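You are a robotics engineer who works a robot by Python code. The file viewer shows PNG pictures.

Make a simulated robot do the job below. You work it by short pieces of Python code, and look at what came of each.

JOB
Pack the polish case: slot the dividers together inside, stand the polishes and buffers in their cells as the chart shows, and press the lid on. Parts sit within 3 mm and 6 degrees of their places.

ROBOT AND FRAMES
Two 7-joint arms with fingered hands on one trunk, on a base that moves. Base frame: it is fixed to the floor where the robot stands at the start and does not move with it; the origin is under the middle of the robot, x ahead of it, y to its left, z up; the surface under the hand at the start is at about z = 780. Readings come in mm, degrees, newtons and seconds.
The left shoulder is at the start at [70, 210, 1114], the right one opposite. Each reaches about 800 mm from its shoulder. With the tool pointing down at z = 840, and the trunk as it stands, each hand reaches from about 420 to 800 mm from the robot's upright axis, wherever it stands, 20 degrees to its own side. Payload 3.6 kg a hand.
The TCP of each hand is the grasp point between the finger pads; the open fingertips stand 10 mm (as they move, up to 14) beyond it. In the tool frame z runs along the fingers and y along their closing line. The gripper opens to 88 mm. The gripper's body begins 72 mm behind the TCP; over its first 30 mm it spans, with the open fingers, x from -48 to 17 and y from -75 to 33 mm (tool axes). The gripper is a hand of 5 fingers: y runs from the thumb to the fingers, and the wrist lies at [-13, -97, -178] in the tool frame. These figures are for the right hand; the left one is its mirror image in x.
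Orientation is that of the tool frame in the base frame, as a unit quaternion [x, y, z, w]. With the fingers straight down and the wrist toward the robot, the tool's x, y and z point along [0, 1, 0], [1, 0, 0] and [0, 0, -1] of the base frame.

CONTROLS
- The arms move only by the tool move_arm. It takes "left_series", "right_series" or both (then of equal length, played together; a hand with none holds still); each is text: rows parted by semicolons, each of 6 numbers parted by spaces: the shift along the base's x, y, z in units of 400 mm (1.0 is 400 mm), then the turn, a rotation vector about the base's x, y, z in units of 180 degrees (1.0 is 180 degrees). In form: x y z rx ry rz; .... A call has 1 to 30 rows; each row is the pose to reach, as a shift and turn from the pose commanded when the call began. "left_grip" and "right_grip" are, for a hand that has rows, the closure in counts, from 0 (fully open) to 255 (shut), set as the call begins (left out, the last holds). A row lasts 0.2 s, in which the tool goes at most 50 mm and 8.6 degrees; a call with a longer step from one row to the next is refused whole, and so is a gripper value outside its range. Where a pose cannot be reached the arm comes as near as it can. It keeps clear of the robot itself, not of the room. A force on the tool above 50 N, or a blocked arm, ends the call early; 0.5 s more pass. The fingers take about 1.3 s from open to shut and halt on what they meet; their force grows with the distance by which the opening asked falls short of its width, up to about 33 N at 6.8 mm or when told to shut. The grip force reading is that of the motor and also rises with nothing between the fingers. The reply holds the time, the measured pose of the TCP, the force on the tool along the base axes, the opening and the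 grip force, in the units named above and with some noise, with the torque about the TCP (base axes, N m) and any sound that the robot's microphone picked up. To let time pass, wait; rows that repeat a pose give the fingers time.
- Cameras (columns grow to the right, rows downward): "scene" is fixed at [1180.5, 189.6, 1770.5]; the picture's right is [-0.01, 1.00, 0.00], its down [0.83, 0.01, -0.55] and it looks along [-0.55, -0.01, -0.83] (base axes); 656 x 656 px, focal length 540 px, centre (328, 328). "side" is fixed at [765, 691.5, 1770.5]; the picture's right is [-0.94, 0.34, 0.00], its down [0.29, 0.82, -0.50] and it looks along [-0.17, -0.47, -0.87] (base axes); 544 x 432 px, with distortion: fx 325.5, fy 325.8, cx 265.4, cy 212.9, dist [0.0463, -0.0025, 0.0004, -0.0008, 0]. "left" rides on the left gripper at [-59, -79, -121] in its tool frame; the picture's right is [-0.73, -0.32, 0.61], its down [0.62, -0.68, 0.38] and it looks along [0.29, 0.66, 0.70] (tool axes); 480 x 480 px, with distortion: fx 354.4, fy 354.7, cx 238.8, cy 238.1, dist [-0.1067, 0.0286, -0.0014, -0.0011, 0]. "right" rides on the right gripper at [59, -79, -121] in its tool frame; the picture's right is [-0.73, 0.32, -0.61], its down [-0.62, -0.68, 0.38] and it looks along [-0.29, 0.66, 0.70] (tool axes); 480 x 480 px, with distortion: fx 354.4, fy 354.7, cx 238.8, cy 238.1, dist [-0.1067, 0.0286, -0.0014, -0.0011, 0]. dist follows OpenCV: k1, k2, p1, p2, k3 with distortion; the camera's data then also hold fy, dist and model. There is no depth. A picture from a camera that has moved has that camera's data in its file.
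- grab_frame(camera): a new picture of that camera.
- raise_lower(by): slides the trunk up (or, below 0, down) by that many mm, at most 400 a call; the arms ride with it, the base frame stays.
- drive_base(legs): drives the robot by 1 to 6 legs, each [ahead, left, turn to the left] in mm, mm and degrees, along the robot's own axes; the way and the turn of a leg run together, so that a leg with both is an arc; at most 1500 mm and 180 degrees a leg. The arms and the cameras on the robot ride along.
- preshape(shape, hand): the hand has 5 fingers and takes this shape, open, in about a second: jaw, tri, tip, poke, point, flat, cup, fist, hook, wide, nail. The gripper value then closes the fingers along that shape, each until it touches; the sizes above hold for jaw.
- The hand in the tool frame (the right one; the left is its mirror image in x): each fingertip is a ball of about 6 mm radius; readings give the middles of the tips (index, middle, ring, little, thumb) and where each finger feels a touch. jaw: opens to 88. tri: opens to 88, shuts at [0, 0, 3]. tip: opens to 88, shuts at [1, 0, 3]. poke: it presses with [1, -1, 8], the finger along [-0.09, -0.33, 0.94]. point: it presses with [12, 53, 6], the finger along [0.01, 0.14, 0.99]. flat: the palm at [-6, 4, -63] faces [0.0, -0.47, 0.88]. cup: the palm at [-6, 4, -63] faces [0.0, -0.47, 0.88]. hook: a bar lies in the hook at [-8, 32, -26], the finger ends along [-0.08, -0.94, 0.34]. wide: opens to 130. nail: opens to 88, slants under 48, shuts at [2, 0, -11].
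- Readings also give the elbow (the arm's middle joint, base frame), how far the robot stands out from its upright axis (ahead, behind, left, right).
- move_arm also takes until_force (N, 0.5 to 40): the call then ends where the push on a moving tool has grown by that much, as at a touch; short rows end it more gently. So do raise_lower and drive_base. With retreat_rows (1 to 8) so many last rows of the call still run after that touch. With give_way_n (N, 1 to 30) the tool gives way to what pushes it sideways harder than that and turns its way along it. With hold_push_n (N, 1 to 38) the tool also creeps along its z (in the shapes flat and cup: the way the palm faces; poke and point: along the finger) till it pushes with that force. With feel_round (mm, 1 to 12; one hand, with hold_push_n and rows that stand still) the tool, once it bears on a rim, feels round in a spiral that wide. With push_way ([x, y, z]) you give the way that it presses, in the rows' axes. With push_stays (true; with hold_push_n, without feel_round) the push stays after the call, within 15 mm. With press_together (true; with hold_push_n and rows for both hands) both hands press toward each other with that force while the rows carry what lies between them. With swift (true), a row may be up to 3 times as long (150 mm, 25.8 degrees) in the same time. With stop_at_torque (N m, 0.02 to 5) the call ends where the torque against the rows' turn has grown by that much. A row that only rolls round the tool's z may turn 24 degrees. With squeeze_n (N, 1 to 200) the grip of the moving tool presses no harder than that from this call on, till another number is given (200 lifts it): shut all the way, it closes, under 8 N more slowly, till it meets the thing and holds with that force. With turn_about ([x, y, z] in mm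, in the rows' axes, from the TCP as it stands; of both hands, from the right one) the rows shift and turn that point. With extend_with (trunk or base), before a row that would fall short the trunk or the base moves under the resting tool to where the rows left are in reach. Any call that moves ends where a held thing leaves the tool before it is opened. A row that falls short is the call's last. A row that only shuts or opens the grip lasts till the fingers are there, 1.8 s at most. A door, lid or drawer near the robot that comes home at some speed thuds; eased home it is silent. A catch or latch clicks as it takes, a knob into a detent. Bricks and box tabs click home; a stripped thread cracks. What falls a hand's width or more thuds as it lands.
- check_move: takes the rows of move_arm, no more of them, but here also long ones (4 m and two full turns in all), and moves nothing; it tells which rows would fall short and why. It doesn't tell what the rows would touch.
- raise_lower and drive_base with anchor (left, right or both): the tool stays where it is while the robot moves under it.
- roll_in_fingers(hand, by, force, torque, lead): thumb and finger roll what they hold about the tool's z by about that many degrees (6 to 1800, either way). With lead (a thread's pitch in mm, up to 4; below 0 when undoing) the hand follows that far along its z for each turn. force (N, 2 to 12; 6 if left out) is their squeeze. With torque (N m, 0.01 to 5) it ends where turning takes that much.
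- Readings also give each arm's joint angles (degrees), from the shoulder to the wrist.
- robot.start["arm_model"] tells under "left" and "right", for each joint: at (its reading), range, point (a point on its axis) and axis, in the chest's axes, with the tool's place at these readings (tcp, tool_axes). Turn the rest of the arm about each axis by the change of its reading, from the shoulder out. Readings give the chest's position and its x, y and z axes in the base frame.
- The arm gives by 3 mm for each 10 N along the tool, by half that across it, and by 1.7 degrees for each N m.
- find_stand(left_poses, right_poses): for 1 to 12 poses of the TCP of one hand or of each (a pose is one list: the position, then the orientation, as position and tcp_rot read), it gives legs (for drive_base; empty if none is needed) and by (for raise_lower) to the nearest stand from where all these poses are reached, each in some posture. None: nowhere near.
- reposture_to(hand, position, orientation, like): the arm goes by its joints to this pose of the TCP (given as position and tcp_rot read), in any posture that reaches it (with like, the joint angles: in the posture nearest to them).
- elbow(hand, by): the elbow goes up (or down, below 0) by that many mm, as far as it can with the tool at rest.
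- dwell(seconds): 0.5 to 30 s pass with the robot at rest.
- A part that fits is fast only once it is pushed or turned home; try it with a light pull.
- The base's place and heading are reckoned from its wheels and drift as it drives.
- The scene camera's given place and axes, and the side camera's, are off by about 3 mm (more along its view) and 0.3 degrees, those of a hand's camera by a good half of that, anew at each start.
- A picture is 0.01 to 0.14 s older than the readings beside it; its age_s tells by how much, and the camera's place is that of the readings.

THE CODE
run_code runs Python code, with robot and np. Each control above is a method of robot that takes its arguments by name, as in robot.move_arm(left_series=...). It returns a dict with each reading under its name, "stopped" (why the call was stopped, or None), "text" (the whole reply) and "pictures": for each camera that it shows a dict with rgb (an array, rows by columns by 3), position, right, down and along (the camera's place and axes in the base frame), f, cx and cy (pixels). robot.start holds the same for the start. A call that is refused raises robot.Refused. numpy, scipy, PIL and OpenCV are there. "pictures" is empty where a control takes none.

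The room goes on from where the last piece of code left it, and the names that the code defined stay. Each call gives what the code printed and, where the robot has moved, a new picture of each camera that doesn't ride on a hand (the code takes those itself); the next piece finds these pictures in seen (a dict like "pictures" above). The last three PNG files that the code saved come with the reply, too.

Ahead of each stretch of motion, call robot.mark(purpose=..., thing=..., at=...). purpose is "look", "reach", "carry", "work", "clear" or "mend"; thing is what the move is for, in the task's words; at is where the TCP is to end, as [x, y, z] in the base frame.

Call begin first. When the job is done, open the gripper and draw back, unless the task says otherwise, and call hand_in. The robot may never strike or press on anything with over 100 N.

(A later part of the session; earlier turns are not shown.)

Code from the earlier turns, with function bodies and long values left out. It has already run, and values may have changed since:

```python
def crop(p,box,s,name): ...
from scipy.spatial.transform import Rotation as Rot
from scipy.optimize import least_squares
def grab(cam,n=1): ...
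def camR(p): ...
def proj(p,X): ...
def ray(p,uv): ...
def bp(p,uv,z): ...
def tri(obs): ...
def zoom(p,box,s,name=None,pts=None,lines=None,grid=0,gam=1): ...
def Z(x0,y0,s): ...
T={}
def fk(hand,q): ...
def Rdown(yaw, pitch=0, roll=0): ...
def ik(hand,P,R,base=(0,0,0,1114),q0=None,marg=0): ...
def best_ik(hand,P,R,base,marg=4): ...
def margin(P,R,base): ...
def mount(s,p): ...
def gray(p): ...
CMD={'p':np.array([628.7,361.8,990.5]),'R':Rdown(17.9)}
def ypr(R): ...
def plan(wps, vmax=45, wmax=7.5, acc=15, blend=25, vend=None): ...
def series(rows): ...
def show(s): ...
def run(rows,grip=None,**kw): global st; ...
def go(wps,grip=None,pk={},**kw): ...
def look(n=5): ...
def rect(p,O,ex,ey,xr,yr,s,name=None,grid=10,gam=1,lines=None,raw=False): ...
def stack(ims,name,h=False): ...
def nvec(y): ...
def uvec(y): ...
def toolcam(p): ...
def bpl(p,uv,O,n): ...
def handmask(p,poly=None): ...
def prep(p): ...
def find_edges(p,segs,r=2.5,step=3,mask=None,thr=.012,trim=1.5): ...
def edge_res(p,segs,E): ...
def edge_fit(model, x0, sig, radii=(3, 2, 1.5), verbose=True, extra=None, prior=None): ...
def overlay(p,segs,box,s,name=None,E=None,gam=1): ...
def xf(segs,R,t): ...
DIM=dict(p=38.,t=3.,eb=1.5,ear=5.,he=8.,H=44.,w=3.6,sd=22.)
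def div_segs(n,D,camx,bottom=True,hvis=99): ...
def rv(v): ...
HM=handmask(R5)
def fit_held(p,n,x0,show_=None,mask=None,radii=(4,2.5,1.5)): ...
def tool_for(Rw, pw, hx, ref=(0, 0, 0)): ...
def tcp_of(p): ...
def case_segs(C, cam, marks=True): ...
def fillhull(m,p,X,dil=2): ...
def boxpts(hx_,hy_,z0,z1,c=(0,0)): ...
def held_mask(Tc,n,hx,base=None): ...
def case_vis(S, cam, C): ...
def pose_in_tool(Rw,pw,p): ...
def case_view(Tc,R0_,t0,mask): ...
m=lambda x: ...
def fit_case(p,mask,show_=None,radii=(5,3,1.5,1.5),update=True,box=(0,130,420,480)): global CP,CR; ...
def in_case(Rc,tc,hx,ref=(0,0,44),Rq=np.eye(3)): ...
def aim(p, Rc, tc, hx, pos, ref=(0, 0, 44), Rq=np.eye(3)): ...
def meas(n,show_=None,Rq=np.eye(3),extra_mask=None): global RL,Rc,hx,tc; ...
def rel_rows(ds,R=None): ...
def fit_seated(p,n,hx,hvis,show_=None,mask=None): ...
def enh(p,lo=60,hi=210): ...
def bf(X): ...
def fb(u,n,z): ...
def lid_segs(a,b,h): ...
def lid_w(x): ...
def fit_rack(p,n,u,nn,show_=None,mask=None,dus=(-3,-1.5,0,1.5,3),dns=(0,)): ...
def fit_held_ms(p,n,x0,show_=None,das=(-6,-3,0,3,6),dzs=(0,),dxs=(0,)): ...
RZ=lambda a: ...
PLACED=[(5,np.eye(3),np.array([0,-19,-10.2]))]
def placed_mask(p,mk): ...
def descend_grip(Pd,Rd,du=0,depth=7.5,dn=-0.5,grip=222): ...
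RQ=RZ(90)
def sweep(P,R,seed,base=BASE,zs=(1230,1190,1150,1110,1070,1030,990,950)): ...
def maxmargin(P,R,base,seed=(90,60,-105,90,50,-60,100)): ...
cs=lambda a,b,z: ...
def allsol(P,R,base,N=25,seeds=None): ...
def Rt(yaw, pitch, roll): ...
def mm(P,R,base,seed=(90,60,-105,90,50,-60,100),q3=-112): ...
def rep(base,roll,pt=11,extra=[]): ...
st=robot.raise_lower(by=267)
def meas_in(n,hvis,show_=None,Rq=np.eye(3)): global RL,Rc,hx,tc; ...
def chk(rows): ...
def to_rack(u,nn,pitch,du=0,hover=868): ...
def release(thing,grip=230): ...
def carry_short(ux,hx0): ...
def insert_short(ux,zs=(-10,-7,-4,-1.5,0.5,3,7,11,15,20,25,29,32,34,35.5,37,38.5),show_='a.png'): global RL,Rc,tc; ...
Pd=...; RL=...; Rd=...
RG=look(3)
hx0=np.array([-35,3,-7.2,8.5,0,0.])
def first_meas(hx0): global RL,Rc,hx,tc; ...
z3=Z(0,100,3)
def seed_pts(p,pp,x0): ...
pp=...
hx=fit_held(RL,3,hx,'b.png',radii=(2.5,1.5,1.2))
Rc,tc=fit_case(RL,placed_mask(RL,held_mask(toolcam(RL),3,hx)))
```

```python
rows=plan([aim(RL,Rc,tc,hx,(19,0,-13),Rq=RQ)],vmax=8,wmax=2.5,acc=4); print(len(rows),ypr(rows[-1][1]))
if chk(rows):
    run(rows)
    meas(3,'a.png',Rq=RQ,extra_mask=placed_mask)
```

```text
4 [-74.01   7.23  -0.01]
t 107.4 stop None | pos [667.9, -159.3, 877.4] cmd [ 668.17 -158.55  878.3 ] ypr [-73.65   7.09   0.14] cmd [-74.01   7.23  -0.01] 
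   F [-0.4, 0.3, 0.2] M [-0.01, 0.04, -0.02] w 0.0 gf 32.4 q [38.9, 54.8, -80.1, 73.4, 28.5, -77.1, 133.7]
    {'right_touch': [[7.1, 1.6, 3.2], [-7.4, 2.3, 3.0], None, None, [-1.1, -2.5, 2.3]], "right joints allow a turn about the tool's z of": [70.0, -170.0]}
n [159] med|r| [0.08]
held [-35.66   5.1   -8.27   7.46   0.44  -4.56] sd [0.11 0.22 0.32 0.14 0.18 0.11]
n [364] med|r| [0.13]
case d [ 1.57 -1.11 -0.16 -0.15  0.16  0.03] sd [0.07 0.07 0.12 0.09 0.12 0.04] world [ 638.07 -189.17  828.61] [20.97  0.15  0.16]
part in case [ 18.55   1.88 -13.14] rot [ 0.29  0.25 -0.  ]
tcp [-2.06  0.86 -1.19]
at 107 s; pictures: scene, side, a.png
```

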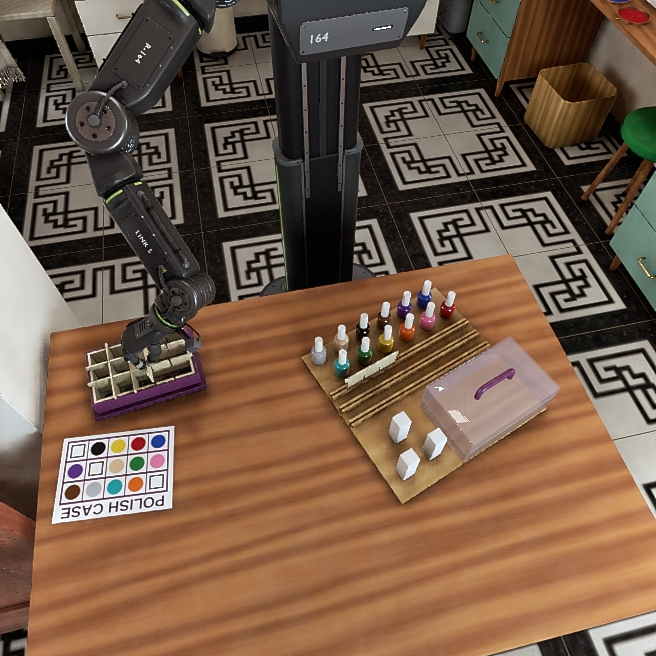

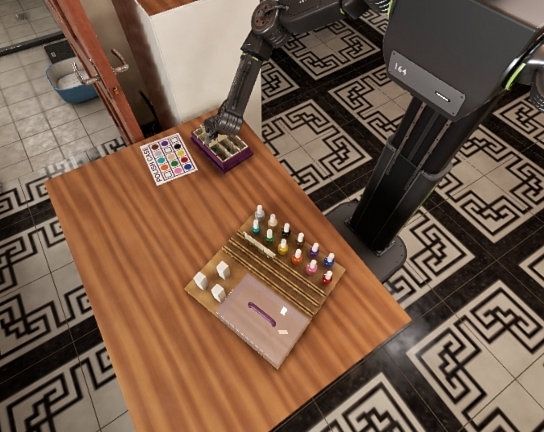

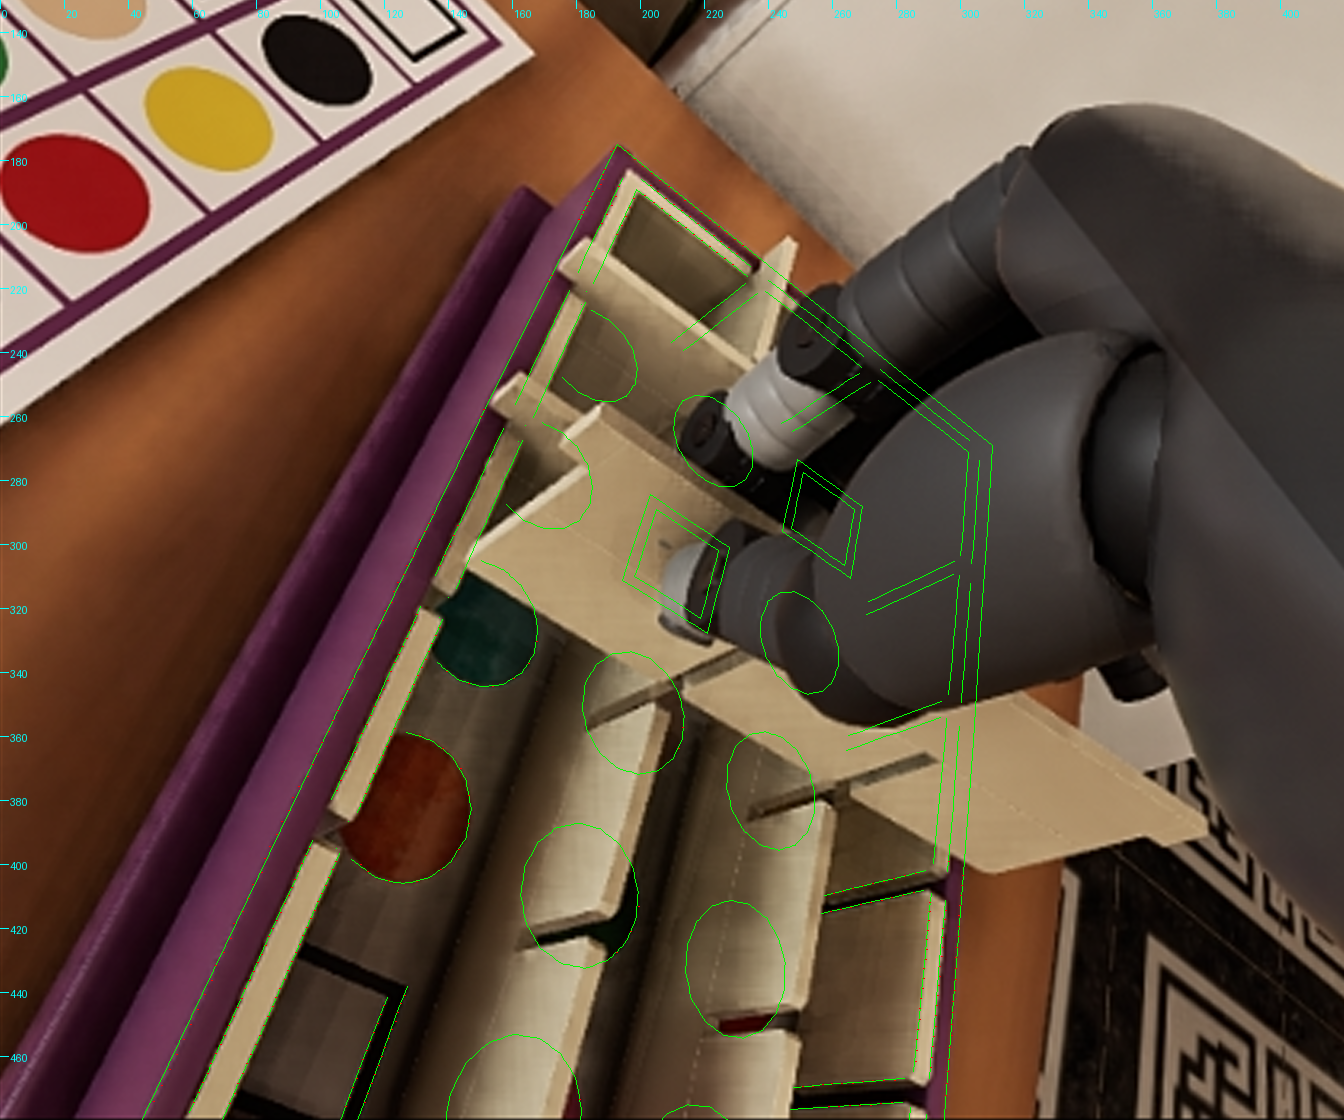

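```python
robot.mark(purpose="work",thing="short divider",at=list(CMD['p']-[0,0,47]))
run([aim(RL,Rc,tc,hx,(19,-0.2,z),Rq=RQ) for z in (-12.5,-11,-8,-4.5,-2)],until_force=3)
meas(3,'a.png',Rq=RQ,extra_mask=placed_mask)
```

```text
t 108.8 stop None | pos [666.3, -158.1, 865.1] cmd [ 666.16 -158.61  867.  ] ypr [-73.75   7.52  -0.03] cmd [-73.98   7.54  -0.23] 
   F [0.9, -0.4, 0.2] M [-0.01, -0.04, 0.02] w 0.0 gf 32.8 q [38.2, 52.9, -80.2, 70.2, 27.8, -76.0, 133.9]
    {'right_touch': [[6.7, 0.9, 3.3], [-8.1, 1.8, 3.2], None, None, [-0.9, -1.2, 2.4]], "right joints allow a turn about the tool's z of": [60.0, -170.0]}
n [149] med|r| [0.1]
held [-35.73   5.3   -7.87   7.44   0.08  -4.49] sd [0.11 0.22 0.33 0.14 0.19 0.12]
n [370] med|r| [0.15]
case d [-0.74  0.74 -0.2  -0.16  0.04 -0.16] sd [0.07 0.07 0.11 0.09 0.11 0.04] world [ 639.02 -189.6   828.81] [21.13  0.16  0.04]
part in case [17.17  0.92 -1.46] rot [-0.12 -0.31  0.28]
tcp [ 0.71 -0.43 -1.17]
at 109 s; pictures: scene, side, a.png
```

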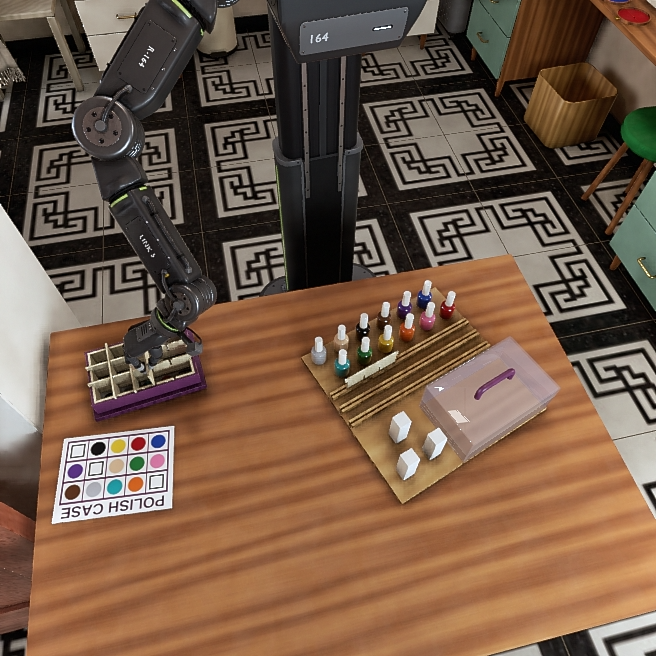

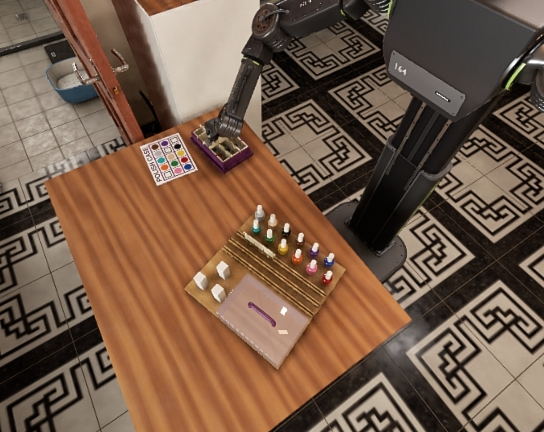

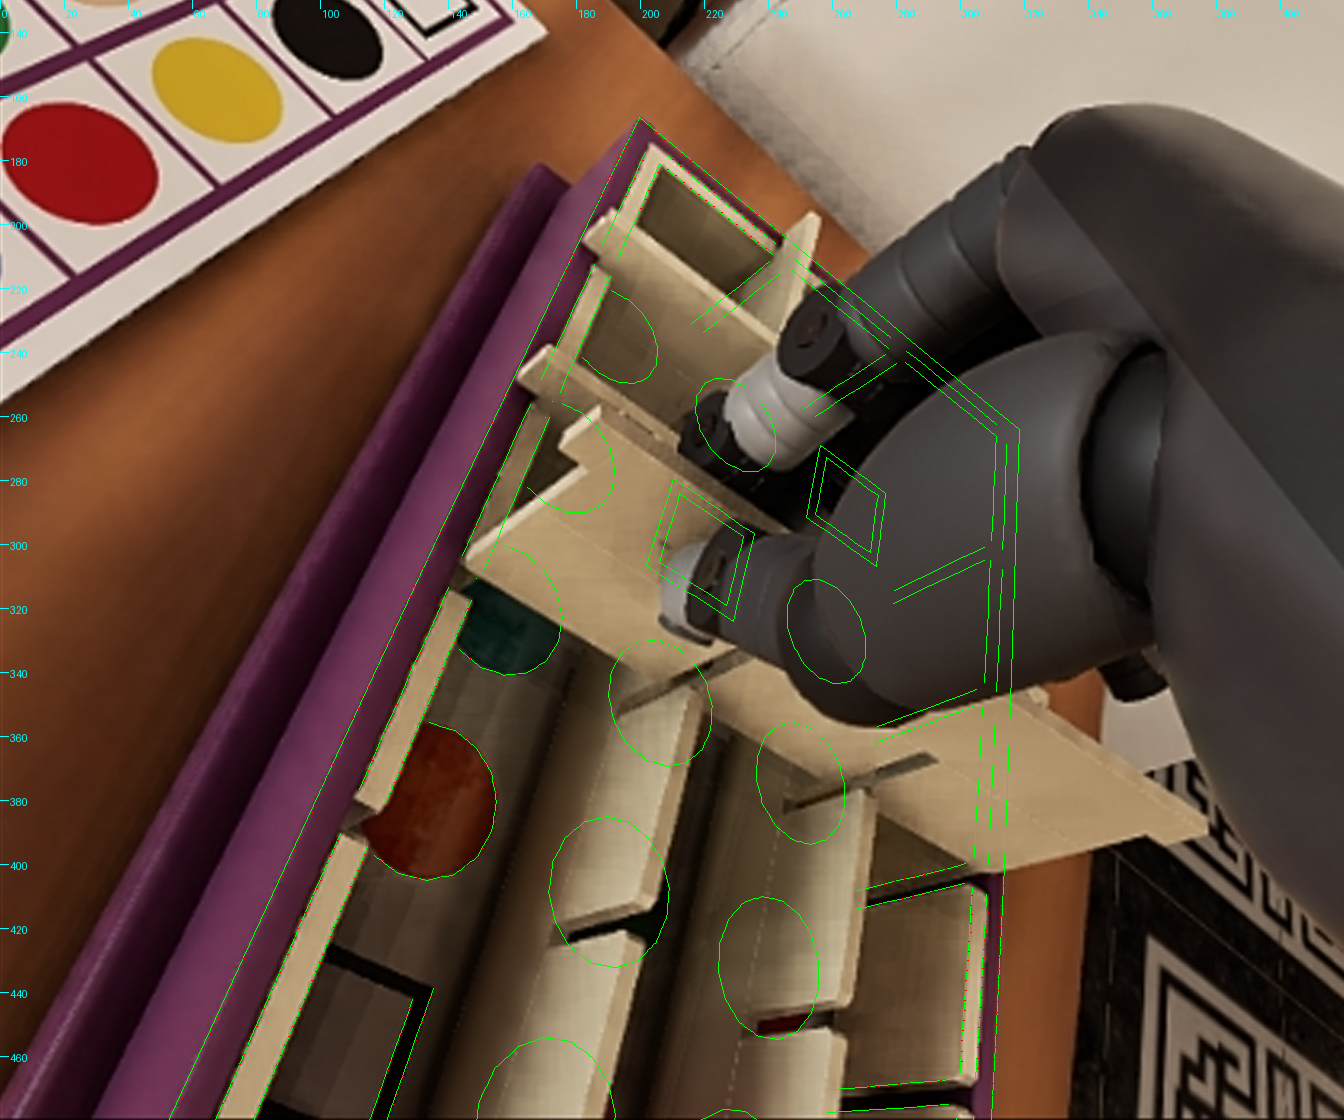

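```python
tg=aim(RL,Rc,tc,hx,(19.1,0.3,-1.3),Rq=RQ)
run([tg,tg])
meas(3,None,Rq=RQ,extra_mask=placed_mask)
stack([zoom(RL,(120,280,180,340),9),zoom(RL,(280,375,340,435),9)],'a.png',True)
```

```text
t 109.4 stop None | pos [665.1, -158.1, 865.4] cmd [ 664.66 -157.    867.04] ypr [-73.42   7.2    0.11] cmd [-73.74   7.4    0.07] 
   F [-0.4, 0.0, 0.7] M [-0.01, -0.01, 0.01] w 0.0 gf 33.2 q [38.1, 53.3, -80.2, 71.0, 27.7, -75.7, 133.9]
    {'right_touch': [[6.5, 0.6, 2.8], [-8.2, 2.1, 2.6], None, None, [-0.8, -2.5, 1.1]], "right joints allow a turn about the tool's z of": [60.0, -170.0]}
n [152] med|r| [0.09]
held [-35.7    5.22  -8.2    7.59   0.47  -4.63] sd [0.11 0.23 0.32 0.14 0.18 0.11]
n [377] med|r| [0.14]
case d [-0.98 -0.31 -0.41 -0.15  0.13  0.07] sd [0.06 0.06 0.11 0.09 0.11 0.04] world [ 639.08 -190.62  829.22] [21.06  0.15  0.13]
part in case [18.9   0.73 -1.89] rot [ 0.4   0.21 -0.34]
tcp [ 1.21 -1.91 -0.57]
at 109 s; pictures: scene, side, a.png
```

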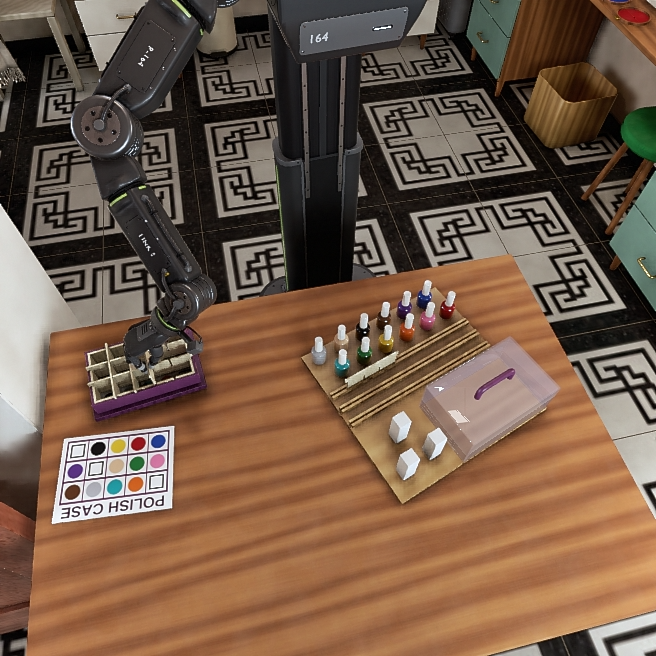

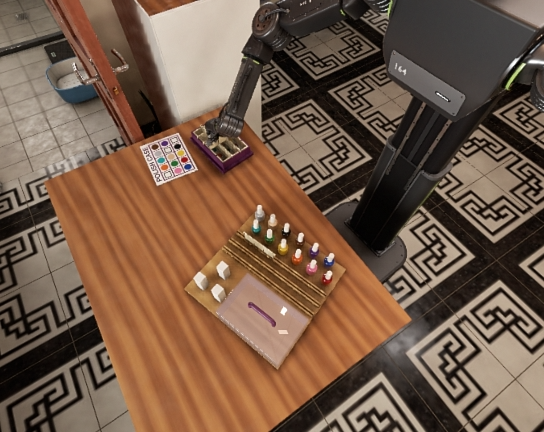

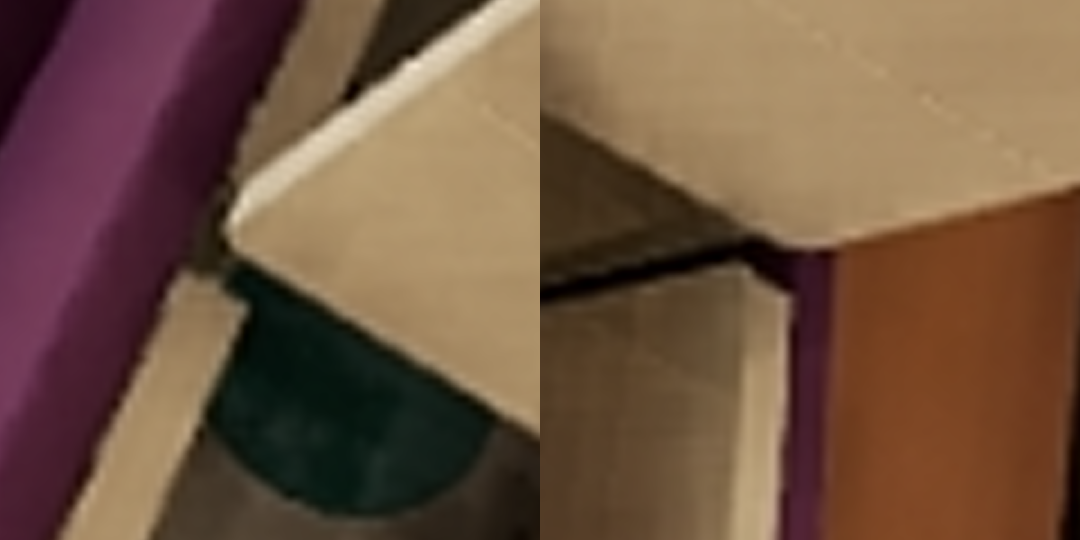

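```python
def insert_short(ux,ny=0.2,zs=(-1,0.5,3,7,11,15,20,25,29,32,34,35.5,37,38.5),show_='a.png'):
    global RL,Rc,tc
    robot.mark(purpose="work",thing="short divider",at=list(aim(RL,Rc,tc,hx,(ux,0,33.7),Rq=RQ)[0]))
    run([aim(RL,Rc,tc,hx,(ux,ny,z),Rq=RQ) for z in zs],until_force=4.5)
    RL=look(); Rc,tc=fit_case(RL,placed_mask(RL,held_mask(toolcam(RL),3,hx))); in_case(Rc,tc,hx,Rq=RQ)
    zoom(RL,(0,100,420,480),3,show_,lines=[s[:2] for s in xf(div_segs(3,DIM,93,False,10),tcp_of(RL)[1]@rv(hx[3:]),tcp_of(RL)[0]+tcp_of(RL)[1]@hx[:3])])
insert_short(19.3)
```

```text
t 111.1 stop stopped in row 6 (right hand): the force on the tool changed by as much as was asked; the commanded pose now lies on the row's line, as far along as the tool got | pos [665.1, -158.4, 858.1] cmd [ 665.1 -158.4  858.1] ypr [-73.76   7.54   0.08] cmd [-73.76   7.54   0.08] 
   F [2.6, 0.3, 1.2] M [-0.01, 0.0, 0.07] w 0.0 gf 33.1 q [37.5, 52.0, -79.9, 69.1, 27.2, -75.5, 134.1]
    {'right_touch': [[7.4, 0.7, 2.9], [-9.0, 2.3, 1.7], None, None, [-0.2, -1.5, 1.5]], "right joints allow a turn about the tool's z of": [60.0, -170.0], 'stopped in row 6 (right hand)': "the force on the tool changed by as much as was asked; the commanded pose now lies on the row's line, as far along as the tool got"}
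n [374] med|r| [0.16]
case d [ 1.74  0.23  0.72 -0.13  0.07 -0.  ] sd [0.07 0.07 0.11 0.08 0.1  0.04] world [ 638.66 -188.91  828.49] [21.06  0.13  0.07]
part in case [19.61  0.36  5.2 ] rot [0.05 0.04 0.02]
at 111 s; pictures: scene, side, a.png
```

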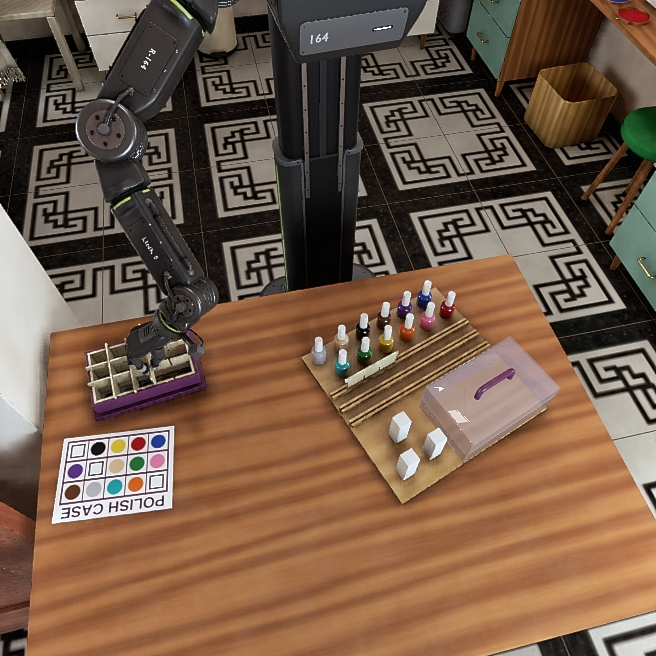

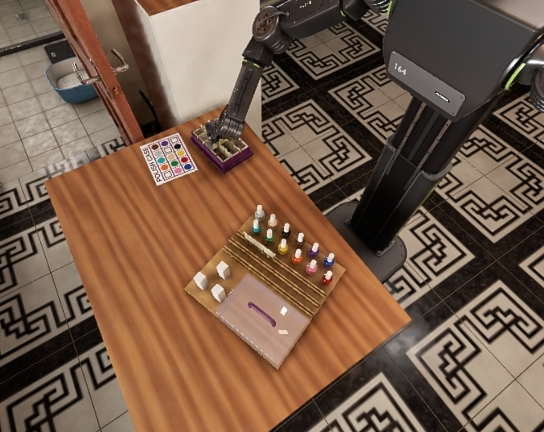

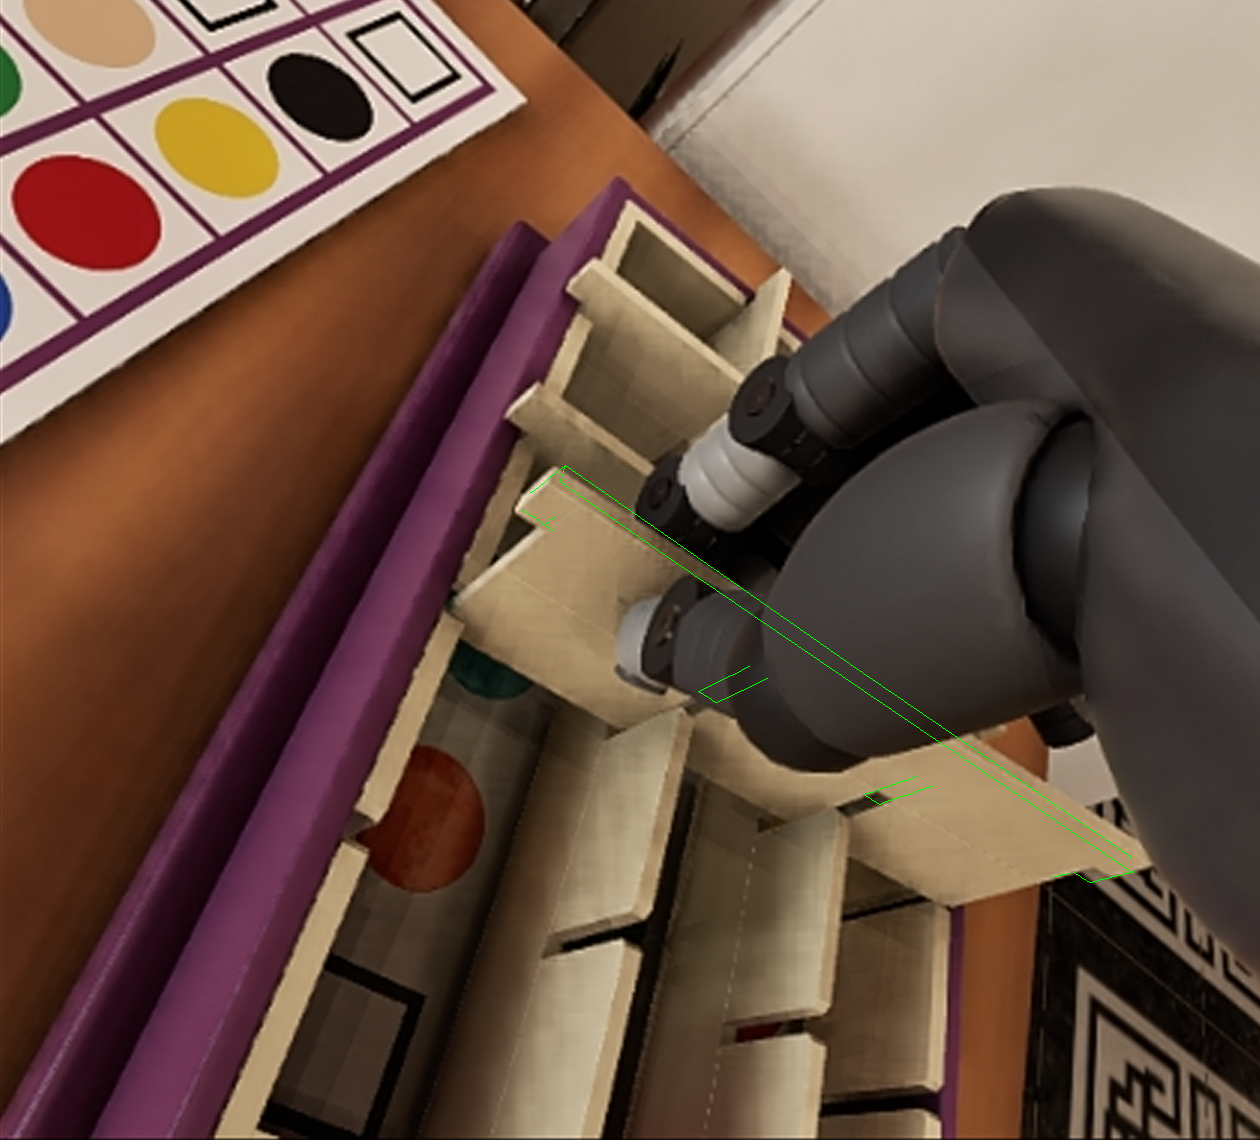

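```python
hx_old=hx.copy()
best=None
for dr in (-4,-2,0):
    x0=hx_old.copy(); R_=rv([0,dr,0])@rv(x0[3:]); x0[:3]=rv([0,dr,0])@(x0[:3]-[0,0,2.5])+[0,0,2.5]; x0[3:]=np.degrees(Rot.from_matrix(R_).as_rotvec())
    x=fit_seated(RL,3,x0,36,'b%d.png'%-dr); in_case(Rc,tc,x,Rq=RQ); in_case(Rc,tc,x,ref=(-58.7,0,44),Rq=RQ); in_case(Rc,tc,x,ref=(58.7,0,44),Rq=RQ)
    if dr==-4: hxa=x
stack([zoom(RL,(130,280,190,340),10),zoom(RL,(285,375,345,435),10)],'a.png',True)
```

```text
n [100] med|r| [0.32]
held [-33.     3.06 -12.59   5.14  -1.97  -4.85]
part in case [20.3   1.34  1.06] rot [-2.3  -2.5  -0.03]
part in case [ 20.31 -57.3   -1.5 ] rot [-2.3  -2.5  -0.03]
part in case [20.28 59.98  3.62] rot [-2.3  -2.5  -0.03]
n [102] med|r| [0.32]
held [-32.95   2.58 -13.2    4.05  -2.03  -4.83]
part in case [20.02  1.36  0.48] rot [-3.38 -2.6  -0.01]
part in case [ 20.08 -57.28  -2.19] rot [-3.38 -2.6  -0.01]
part in case [19.95 60.    3.14] rot [-3.38 -2.6  -0.01]
n [103] med|r| [0.34]
held [-33.04   3.08 -12.54   4.97  -2.02  -4.81]
part in case [20.14  1.26  1.1 ] rot [-2.47 -2.56  0.01]
part in case [ 20.2  -57.38  -1.51] rot [-2.47 -2.56  0.01]
part in case [20.08 59.9   3.72] rot [-2.47 -2.56  0.01]
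at 111 s; pictures: b2.png, b0.png, a.png
```

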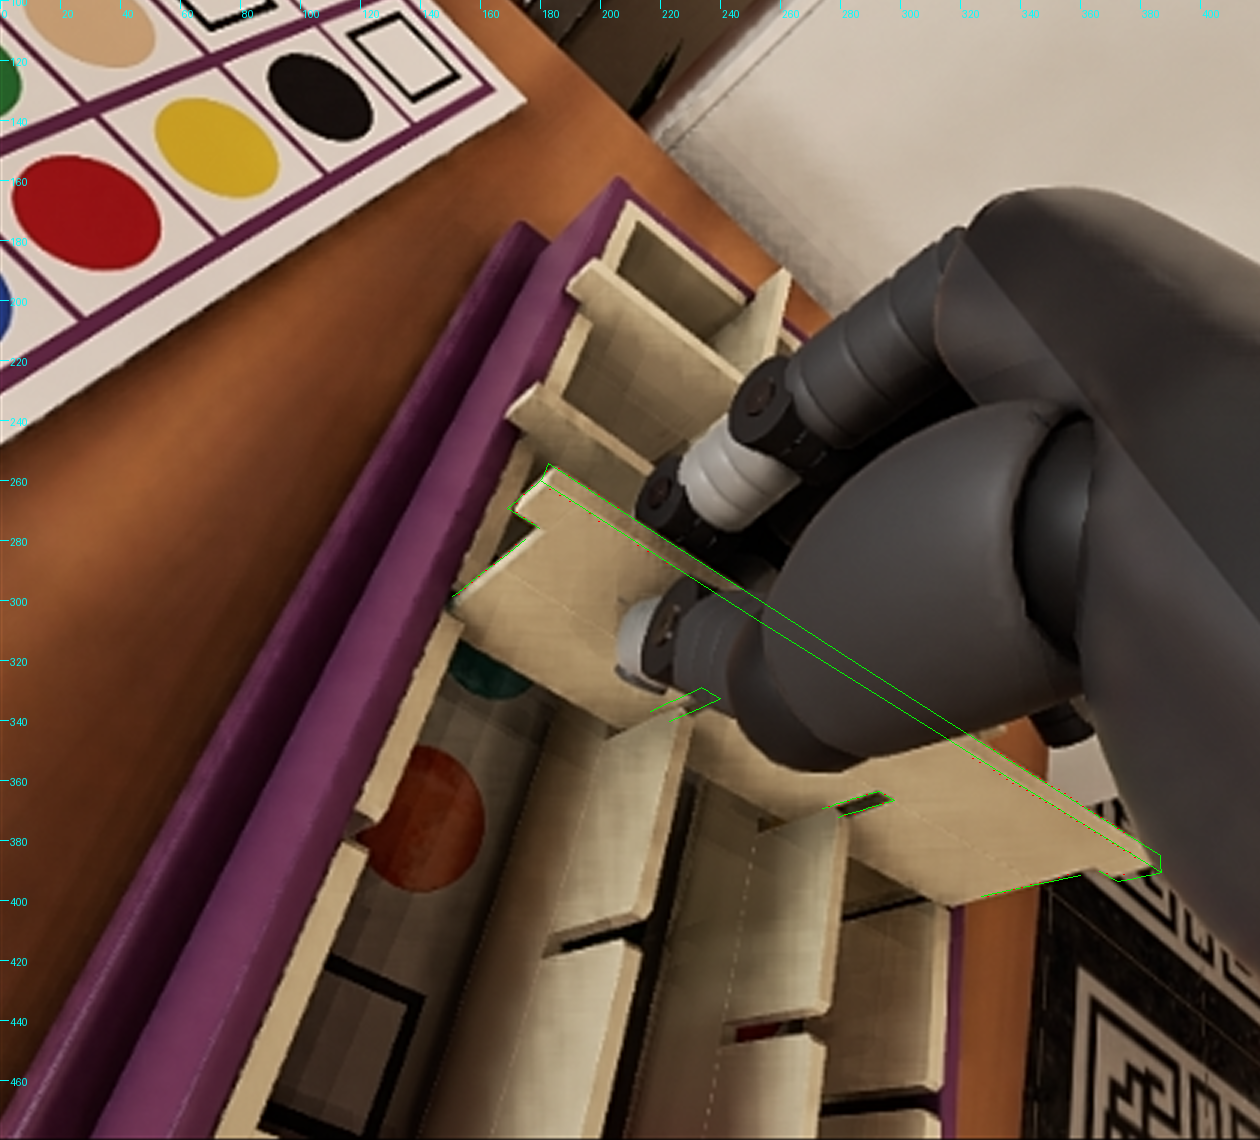

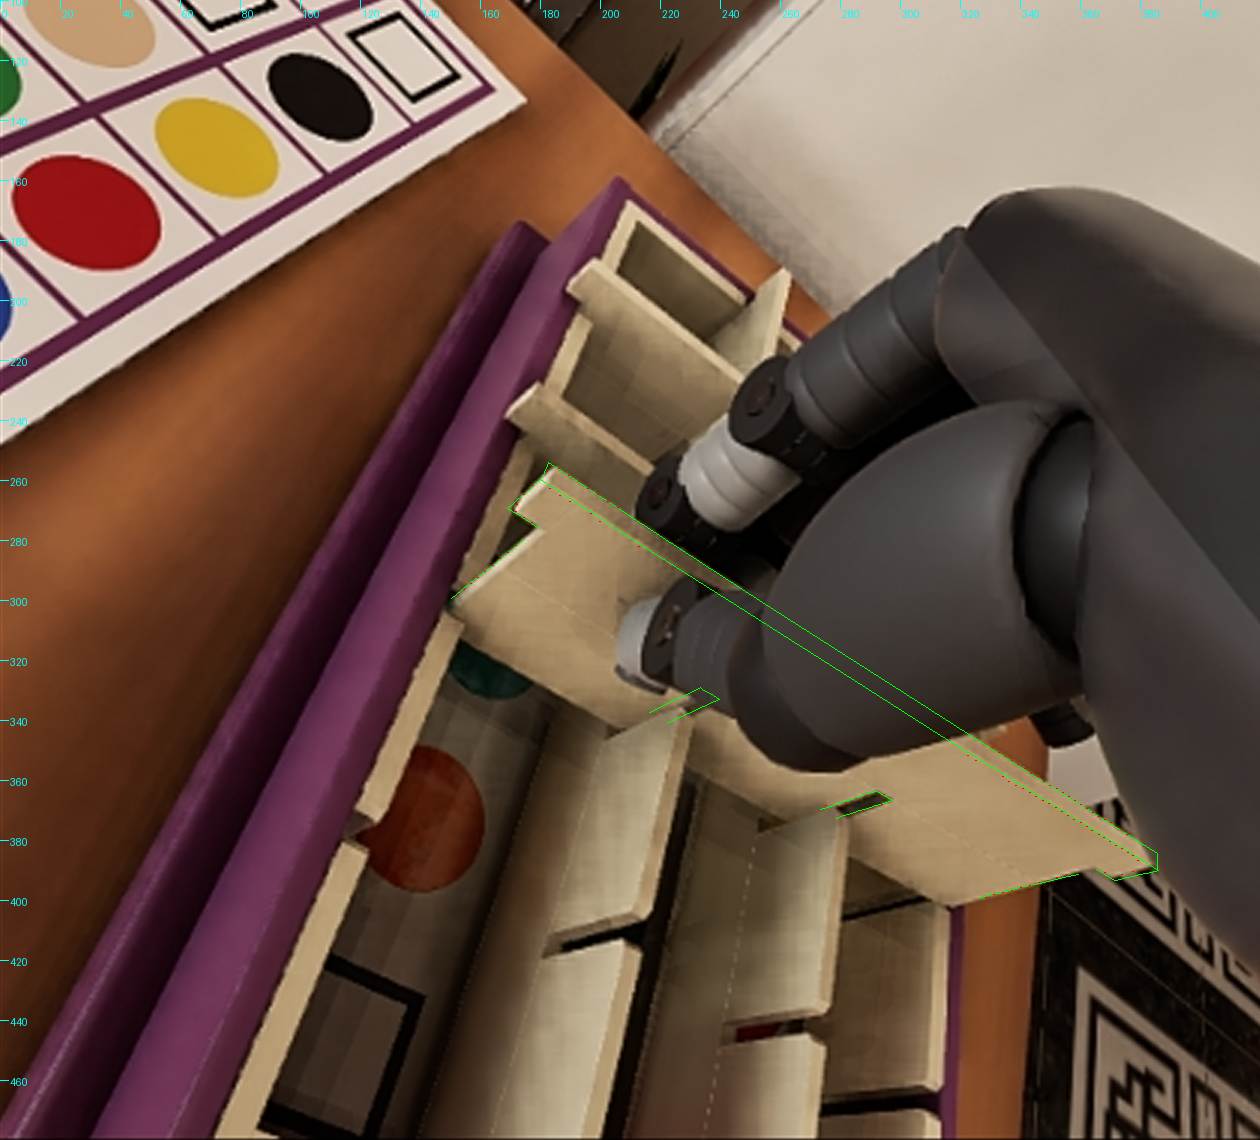

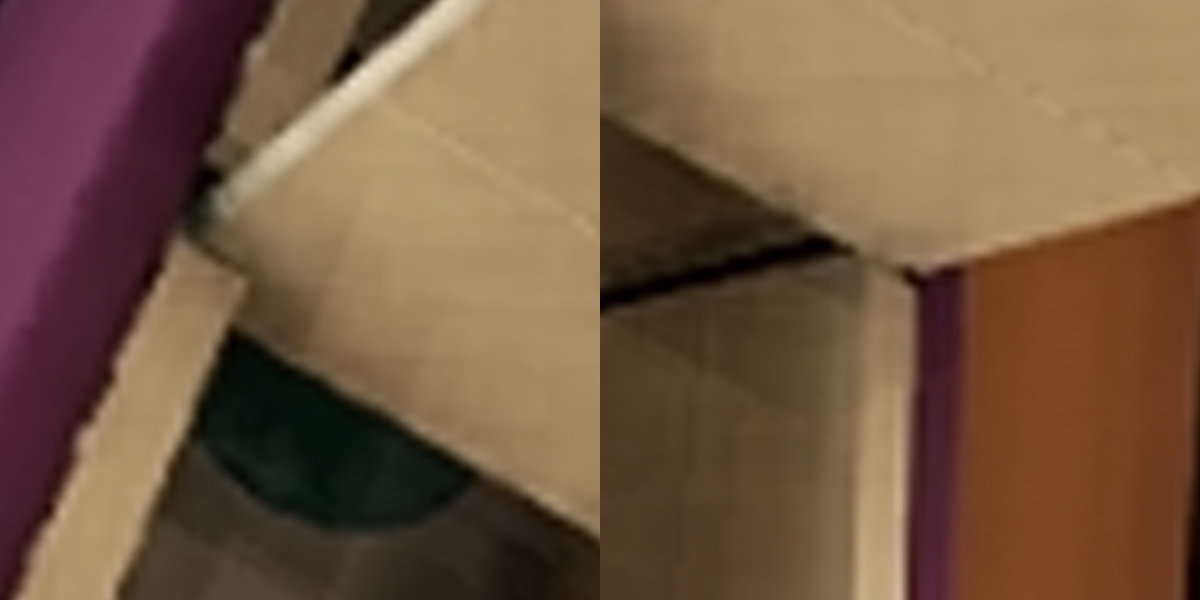

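```python
def comp(h,d):
    R=rv(h[3:]); return np.r_[h[:3]+R@np.array(d[:3]),np.degrees(Rot.from_matrix(R@rv(d[3:])).as_rotvec())]
def refit_slip(p,h0,Rc,tc,show_=None,starts=((0,0,0),(1.8,-1.6,-2.5),(3,-2.6,-4)),sig=(3,.3,3,.7,4,.4)):
    Tc=toolcam(p); mk=HM.copy()
    for n,R,t in PLACED[:2]:   # the long dividers on the camera's side of the plate
        for a in np.arange(UX+1.5,100,12):
            X=(np.array([(x_,y_,z_) for x_ in(a,a+12) for y_ in(-1.5,1.5) for z_ in(0,44)])+t)@Rc.T+tc; fillhull(mk,Tc,X,dil=2)
    for sg in(-1,1):
        for a in np.arange(UX+2,100,12):
            X=np.array([(x_,sg*y_,z_) for x_ in(a,a+12) for y_ in(55.5,64) for z_ in(0,30)])@Rc.T+tc; fillhull(mk,Tc,X,dil=1)
    def m(d):
        h=comp(h0,d); return [(Tc,xf(div_segs(3,DIM,58-h0[0]),rv(h[3:]),h[:3]),mk)]
    best=None
    for a,b,c in starts:
        d,sd,Es=edge_fit(m,[a,0,b,0,c,0],sig,(3,2,1.2),verbose=False,prior=np.zeros(6)); sc=(abs(edge_res(Tc,m(d)[0][1],Es[0]))<.4).sum()
        if best is None or sc>best[0]: best=(sc,d,sd,Es)
    sc,d,sd,Es=best; print('slip',sc,d,sd)
    if show_: overlay(Tc,m(d)[0][1],(120,230,400,440),4.6,show_,Es[0])
    h=comp(h0,d)
    for r_ in(-58.7,0,58.7): in_case(Rc,tc,h,ref=(r_,0,44),Rq=RQ)
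    return h
UX=19
hx=refit_slip(RL,hx_old,Rc,tc,'a.png')
```

```text
slip 100 [ 0.99 -0.12 -1.53 -0.38 -2.81  0.25] [0.11 0.2  0.23 0.12 0.15 0.11]
part in case [ 19.73 -59.44   0.78] rot [-0.33 -2.77  0.27]
part in case [19.44 -0.81  3.62] rot [-0.33 -2.77  0.27]
part in case [19.15 57.82  6.45] rot [-0.33 -2.77  0.27]
at 111 s; pictures: a.png
```

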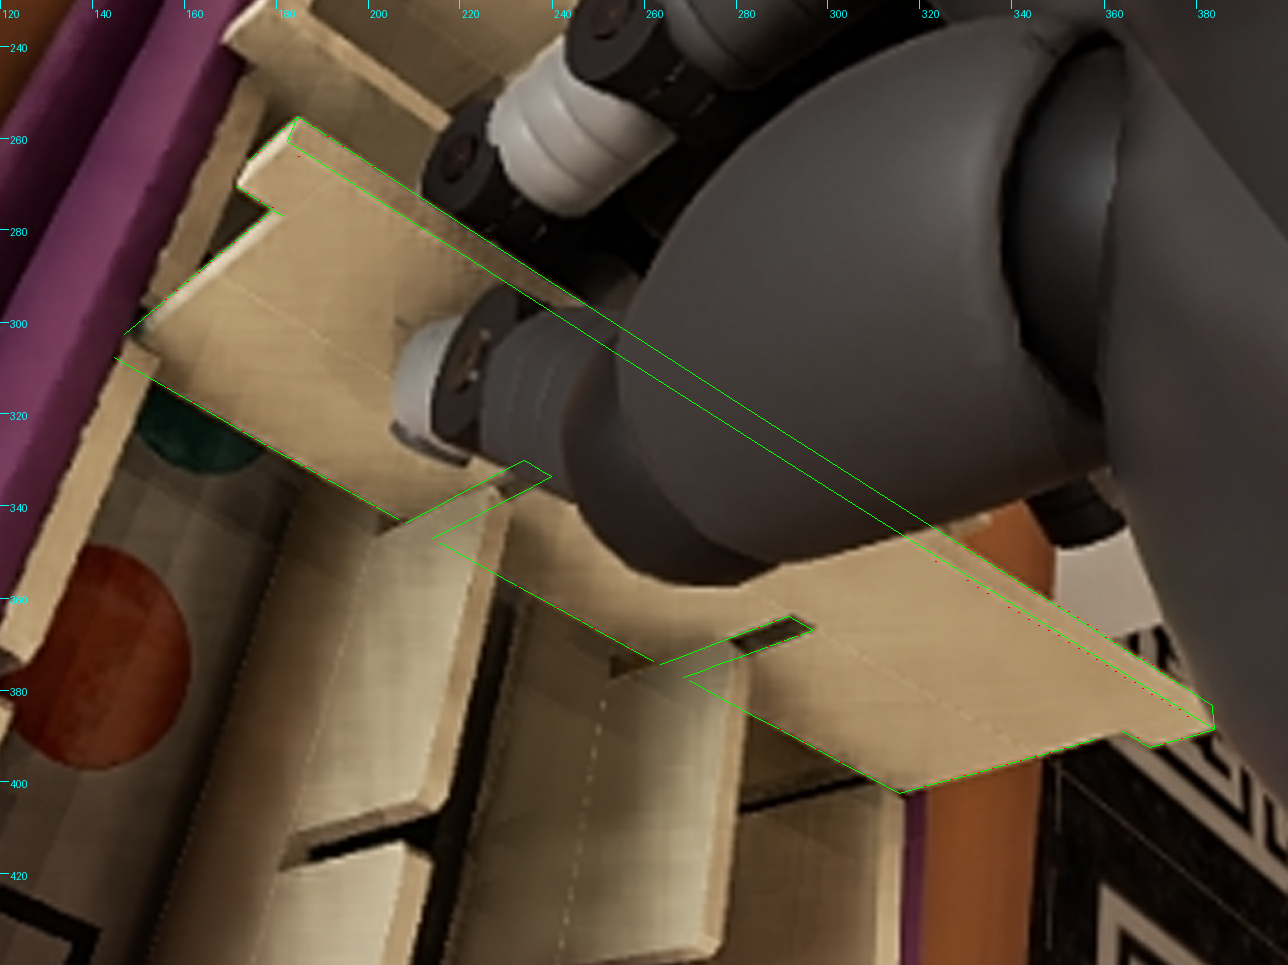

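```python
robot.mark(purpose="mend",thing="short divider",at=list(CMD['p']))
def aimr(u,n,z,roll): return aim(RL,Rc,tc,hx,(u,n,z),Rq=RQ@rv([0,roll,0]))
run([aimr(19.1,0,2.0,-2.2),aimr(18.9,0.3,1.0,-1.0),aimr(18.9,0.3,1.0,0),aimr(18.9,0.3,1.5,0.3)],until_force=4)
def remeas(show_='a.png'):
    global RL,Rc,tc,hx
    RL=look(); Rc,tc=fit_case(RL,placed_mask(RL,held_mask(toolcam(RL),3,hx))); hx=refit_slip(RL,hx,Rc,tc,show_,starts=((0,0,0),(-.5,.8,1.2),(.5,-.8,-1.2)))
remeas()
```

```text
t 112.4 stop None | pos [664.0, -159.1, 862.2] cmd [ 664.6  -159.2   862.16] ypr [-74.07   7.16   3.17] cmd [-73.87   6.95   3.13] 
   F [2.1, 0.3, 0.5] M [-0.01, 0.0, -0.01] w 0.0 gf 32.9 q [36.4, 54.2, -79.4, 72.7, 25.4, -74.6, 137.5]
    {'right_touch': [[6.5, 0.9, 3.6], [-8.3, 2.3, 2.0], None, None, [0.2, -1.6, 2.3]], "right joints allow a turn about the tool's z of": [70.0, -170.0]}
n [385] med|r| [0.16]
case d [-0.36 -0.8  -1.05 -0.18  0.14  0.08] sd [0.06 0.05 0.1  0.09 0.1  0.03] world [ 638.05 -189.53  829.54] [20.98  0.18  0.14]
slip 107 [ 0.03 -0.08 -0.22  0.01 -0.29  0.06] [0.09 0.19 0.23 0.12 0.15 0.1 ]
part in case [ 19.88 -59.56   0.63] rot [-0.19 -0.    0.21]
part in case [19.67 -0.86  0.64] rot [-0.19 -0.    0.21]
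part in case [19.45 57.83  0.64] rot [-0.19 -0.    0.21]
at 112 s; pictures: scene, side, a.png
```

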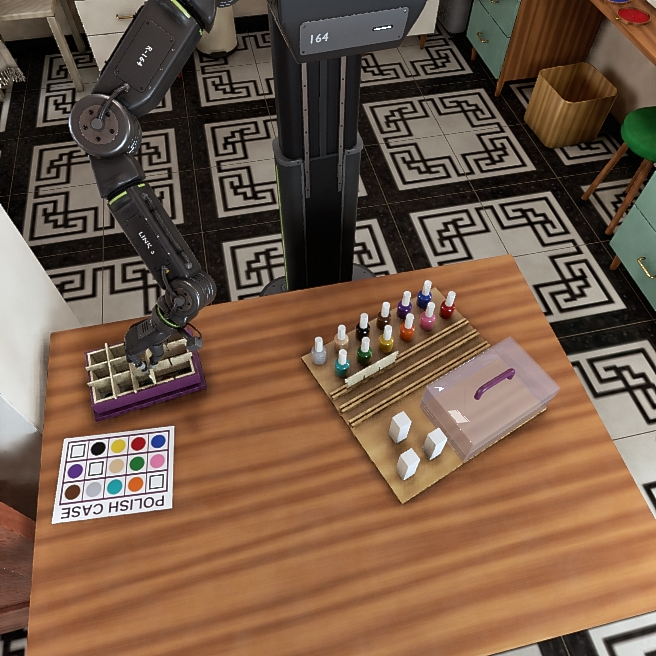

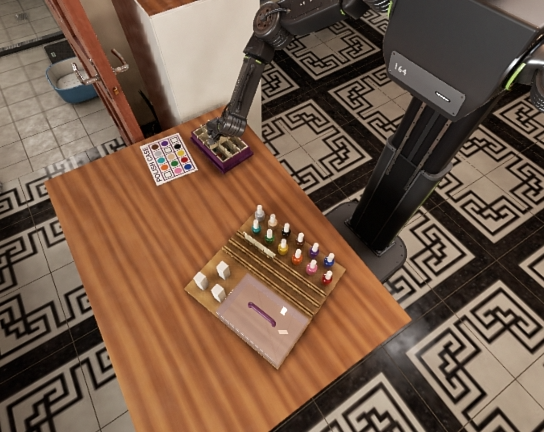

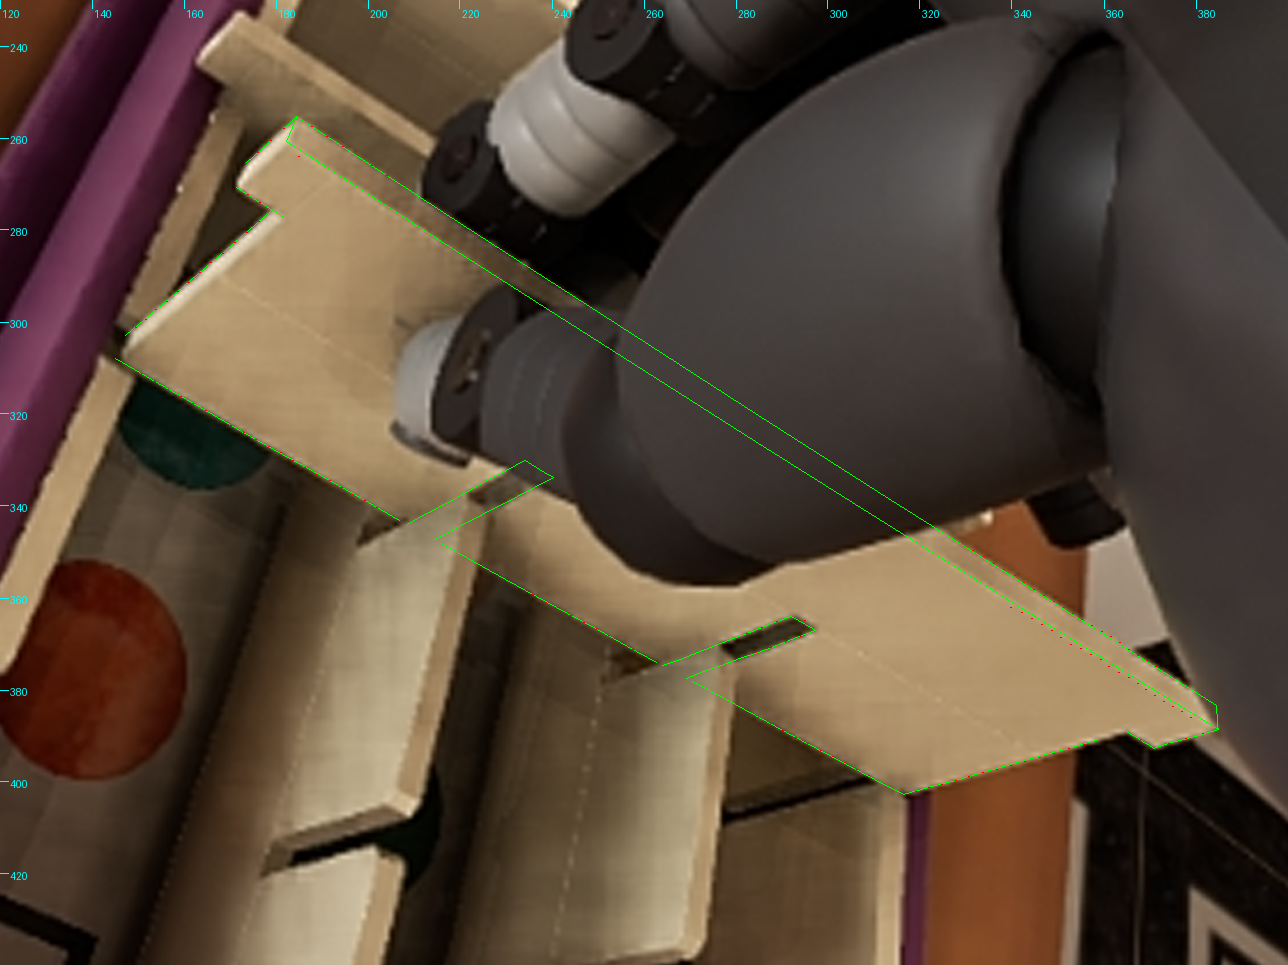

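```python
tg=aimr(18.6,0.7,0.4,0.2)
run([tg,tg])
remeas()
```

```text
t 112.9 stop None | pos [663.8, -159.2, 863.2] cmd [ 666.31 -159.67  862.52] ypr [-74.07   7.16   3.17] cmd [-73.68   6.74   3.32] 
   F [0.8, 1.2, 0.5] M [0.05, 0.03, 0.0] w 0.0 gf 32.9 q [36.4, 54.1, -79.4, 72.3, 25.5, -74.3, 137.4]
    {'right_touch': [[6.9, 1.3, 2.5], [-8.3, 2.1, 1.9], None, None, [0.2, -3.0, 1.9]], "right joints allow a turn about the tool's z of": [70.0, -170.0]}
n [397] med|r| [0.14]
case d [-0.45  1.34  0.68 -0.14  0.14 -0.  ] sd [0.06 0.05 0.1  0.09 0.1  0.03] world [ 639.46 -189.47  828.86] [20.98  0.14  0.14]
slip 108 [ 0.   -0.16 -0.28  0.91 -0.22  0.43] [0.09 0.19 0.23 0.12 0.14 0.11]
part in case [ 19.9  -59.56   0.46] rot [ 0.74 -0.2   0.69]
part in case [19.19 -0.87  0.67] rot [ 0.74 -0.2   0.69]
part in case [18.48 57.83  0.88] rot [ 0.74 -0.2   0.69]
at 113 s; pictures: scene, side, a.png
```

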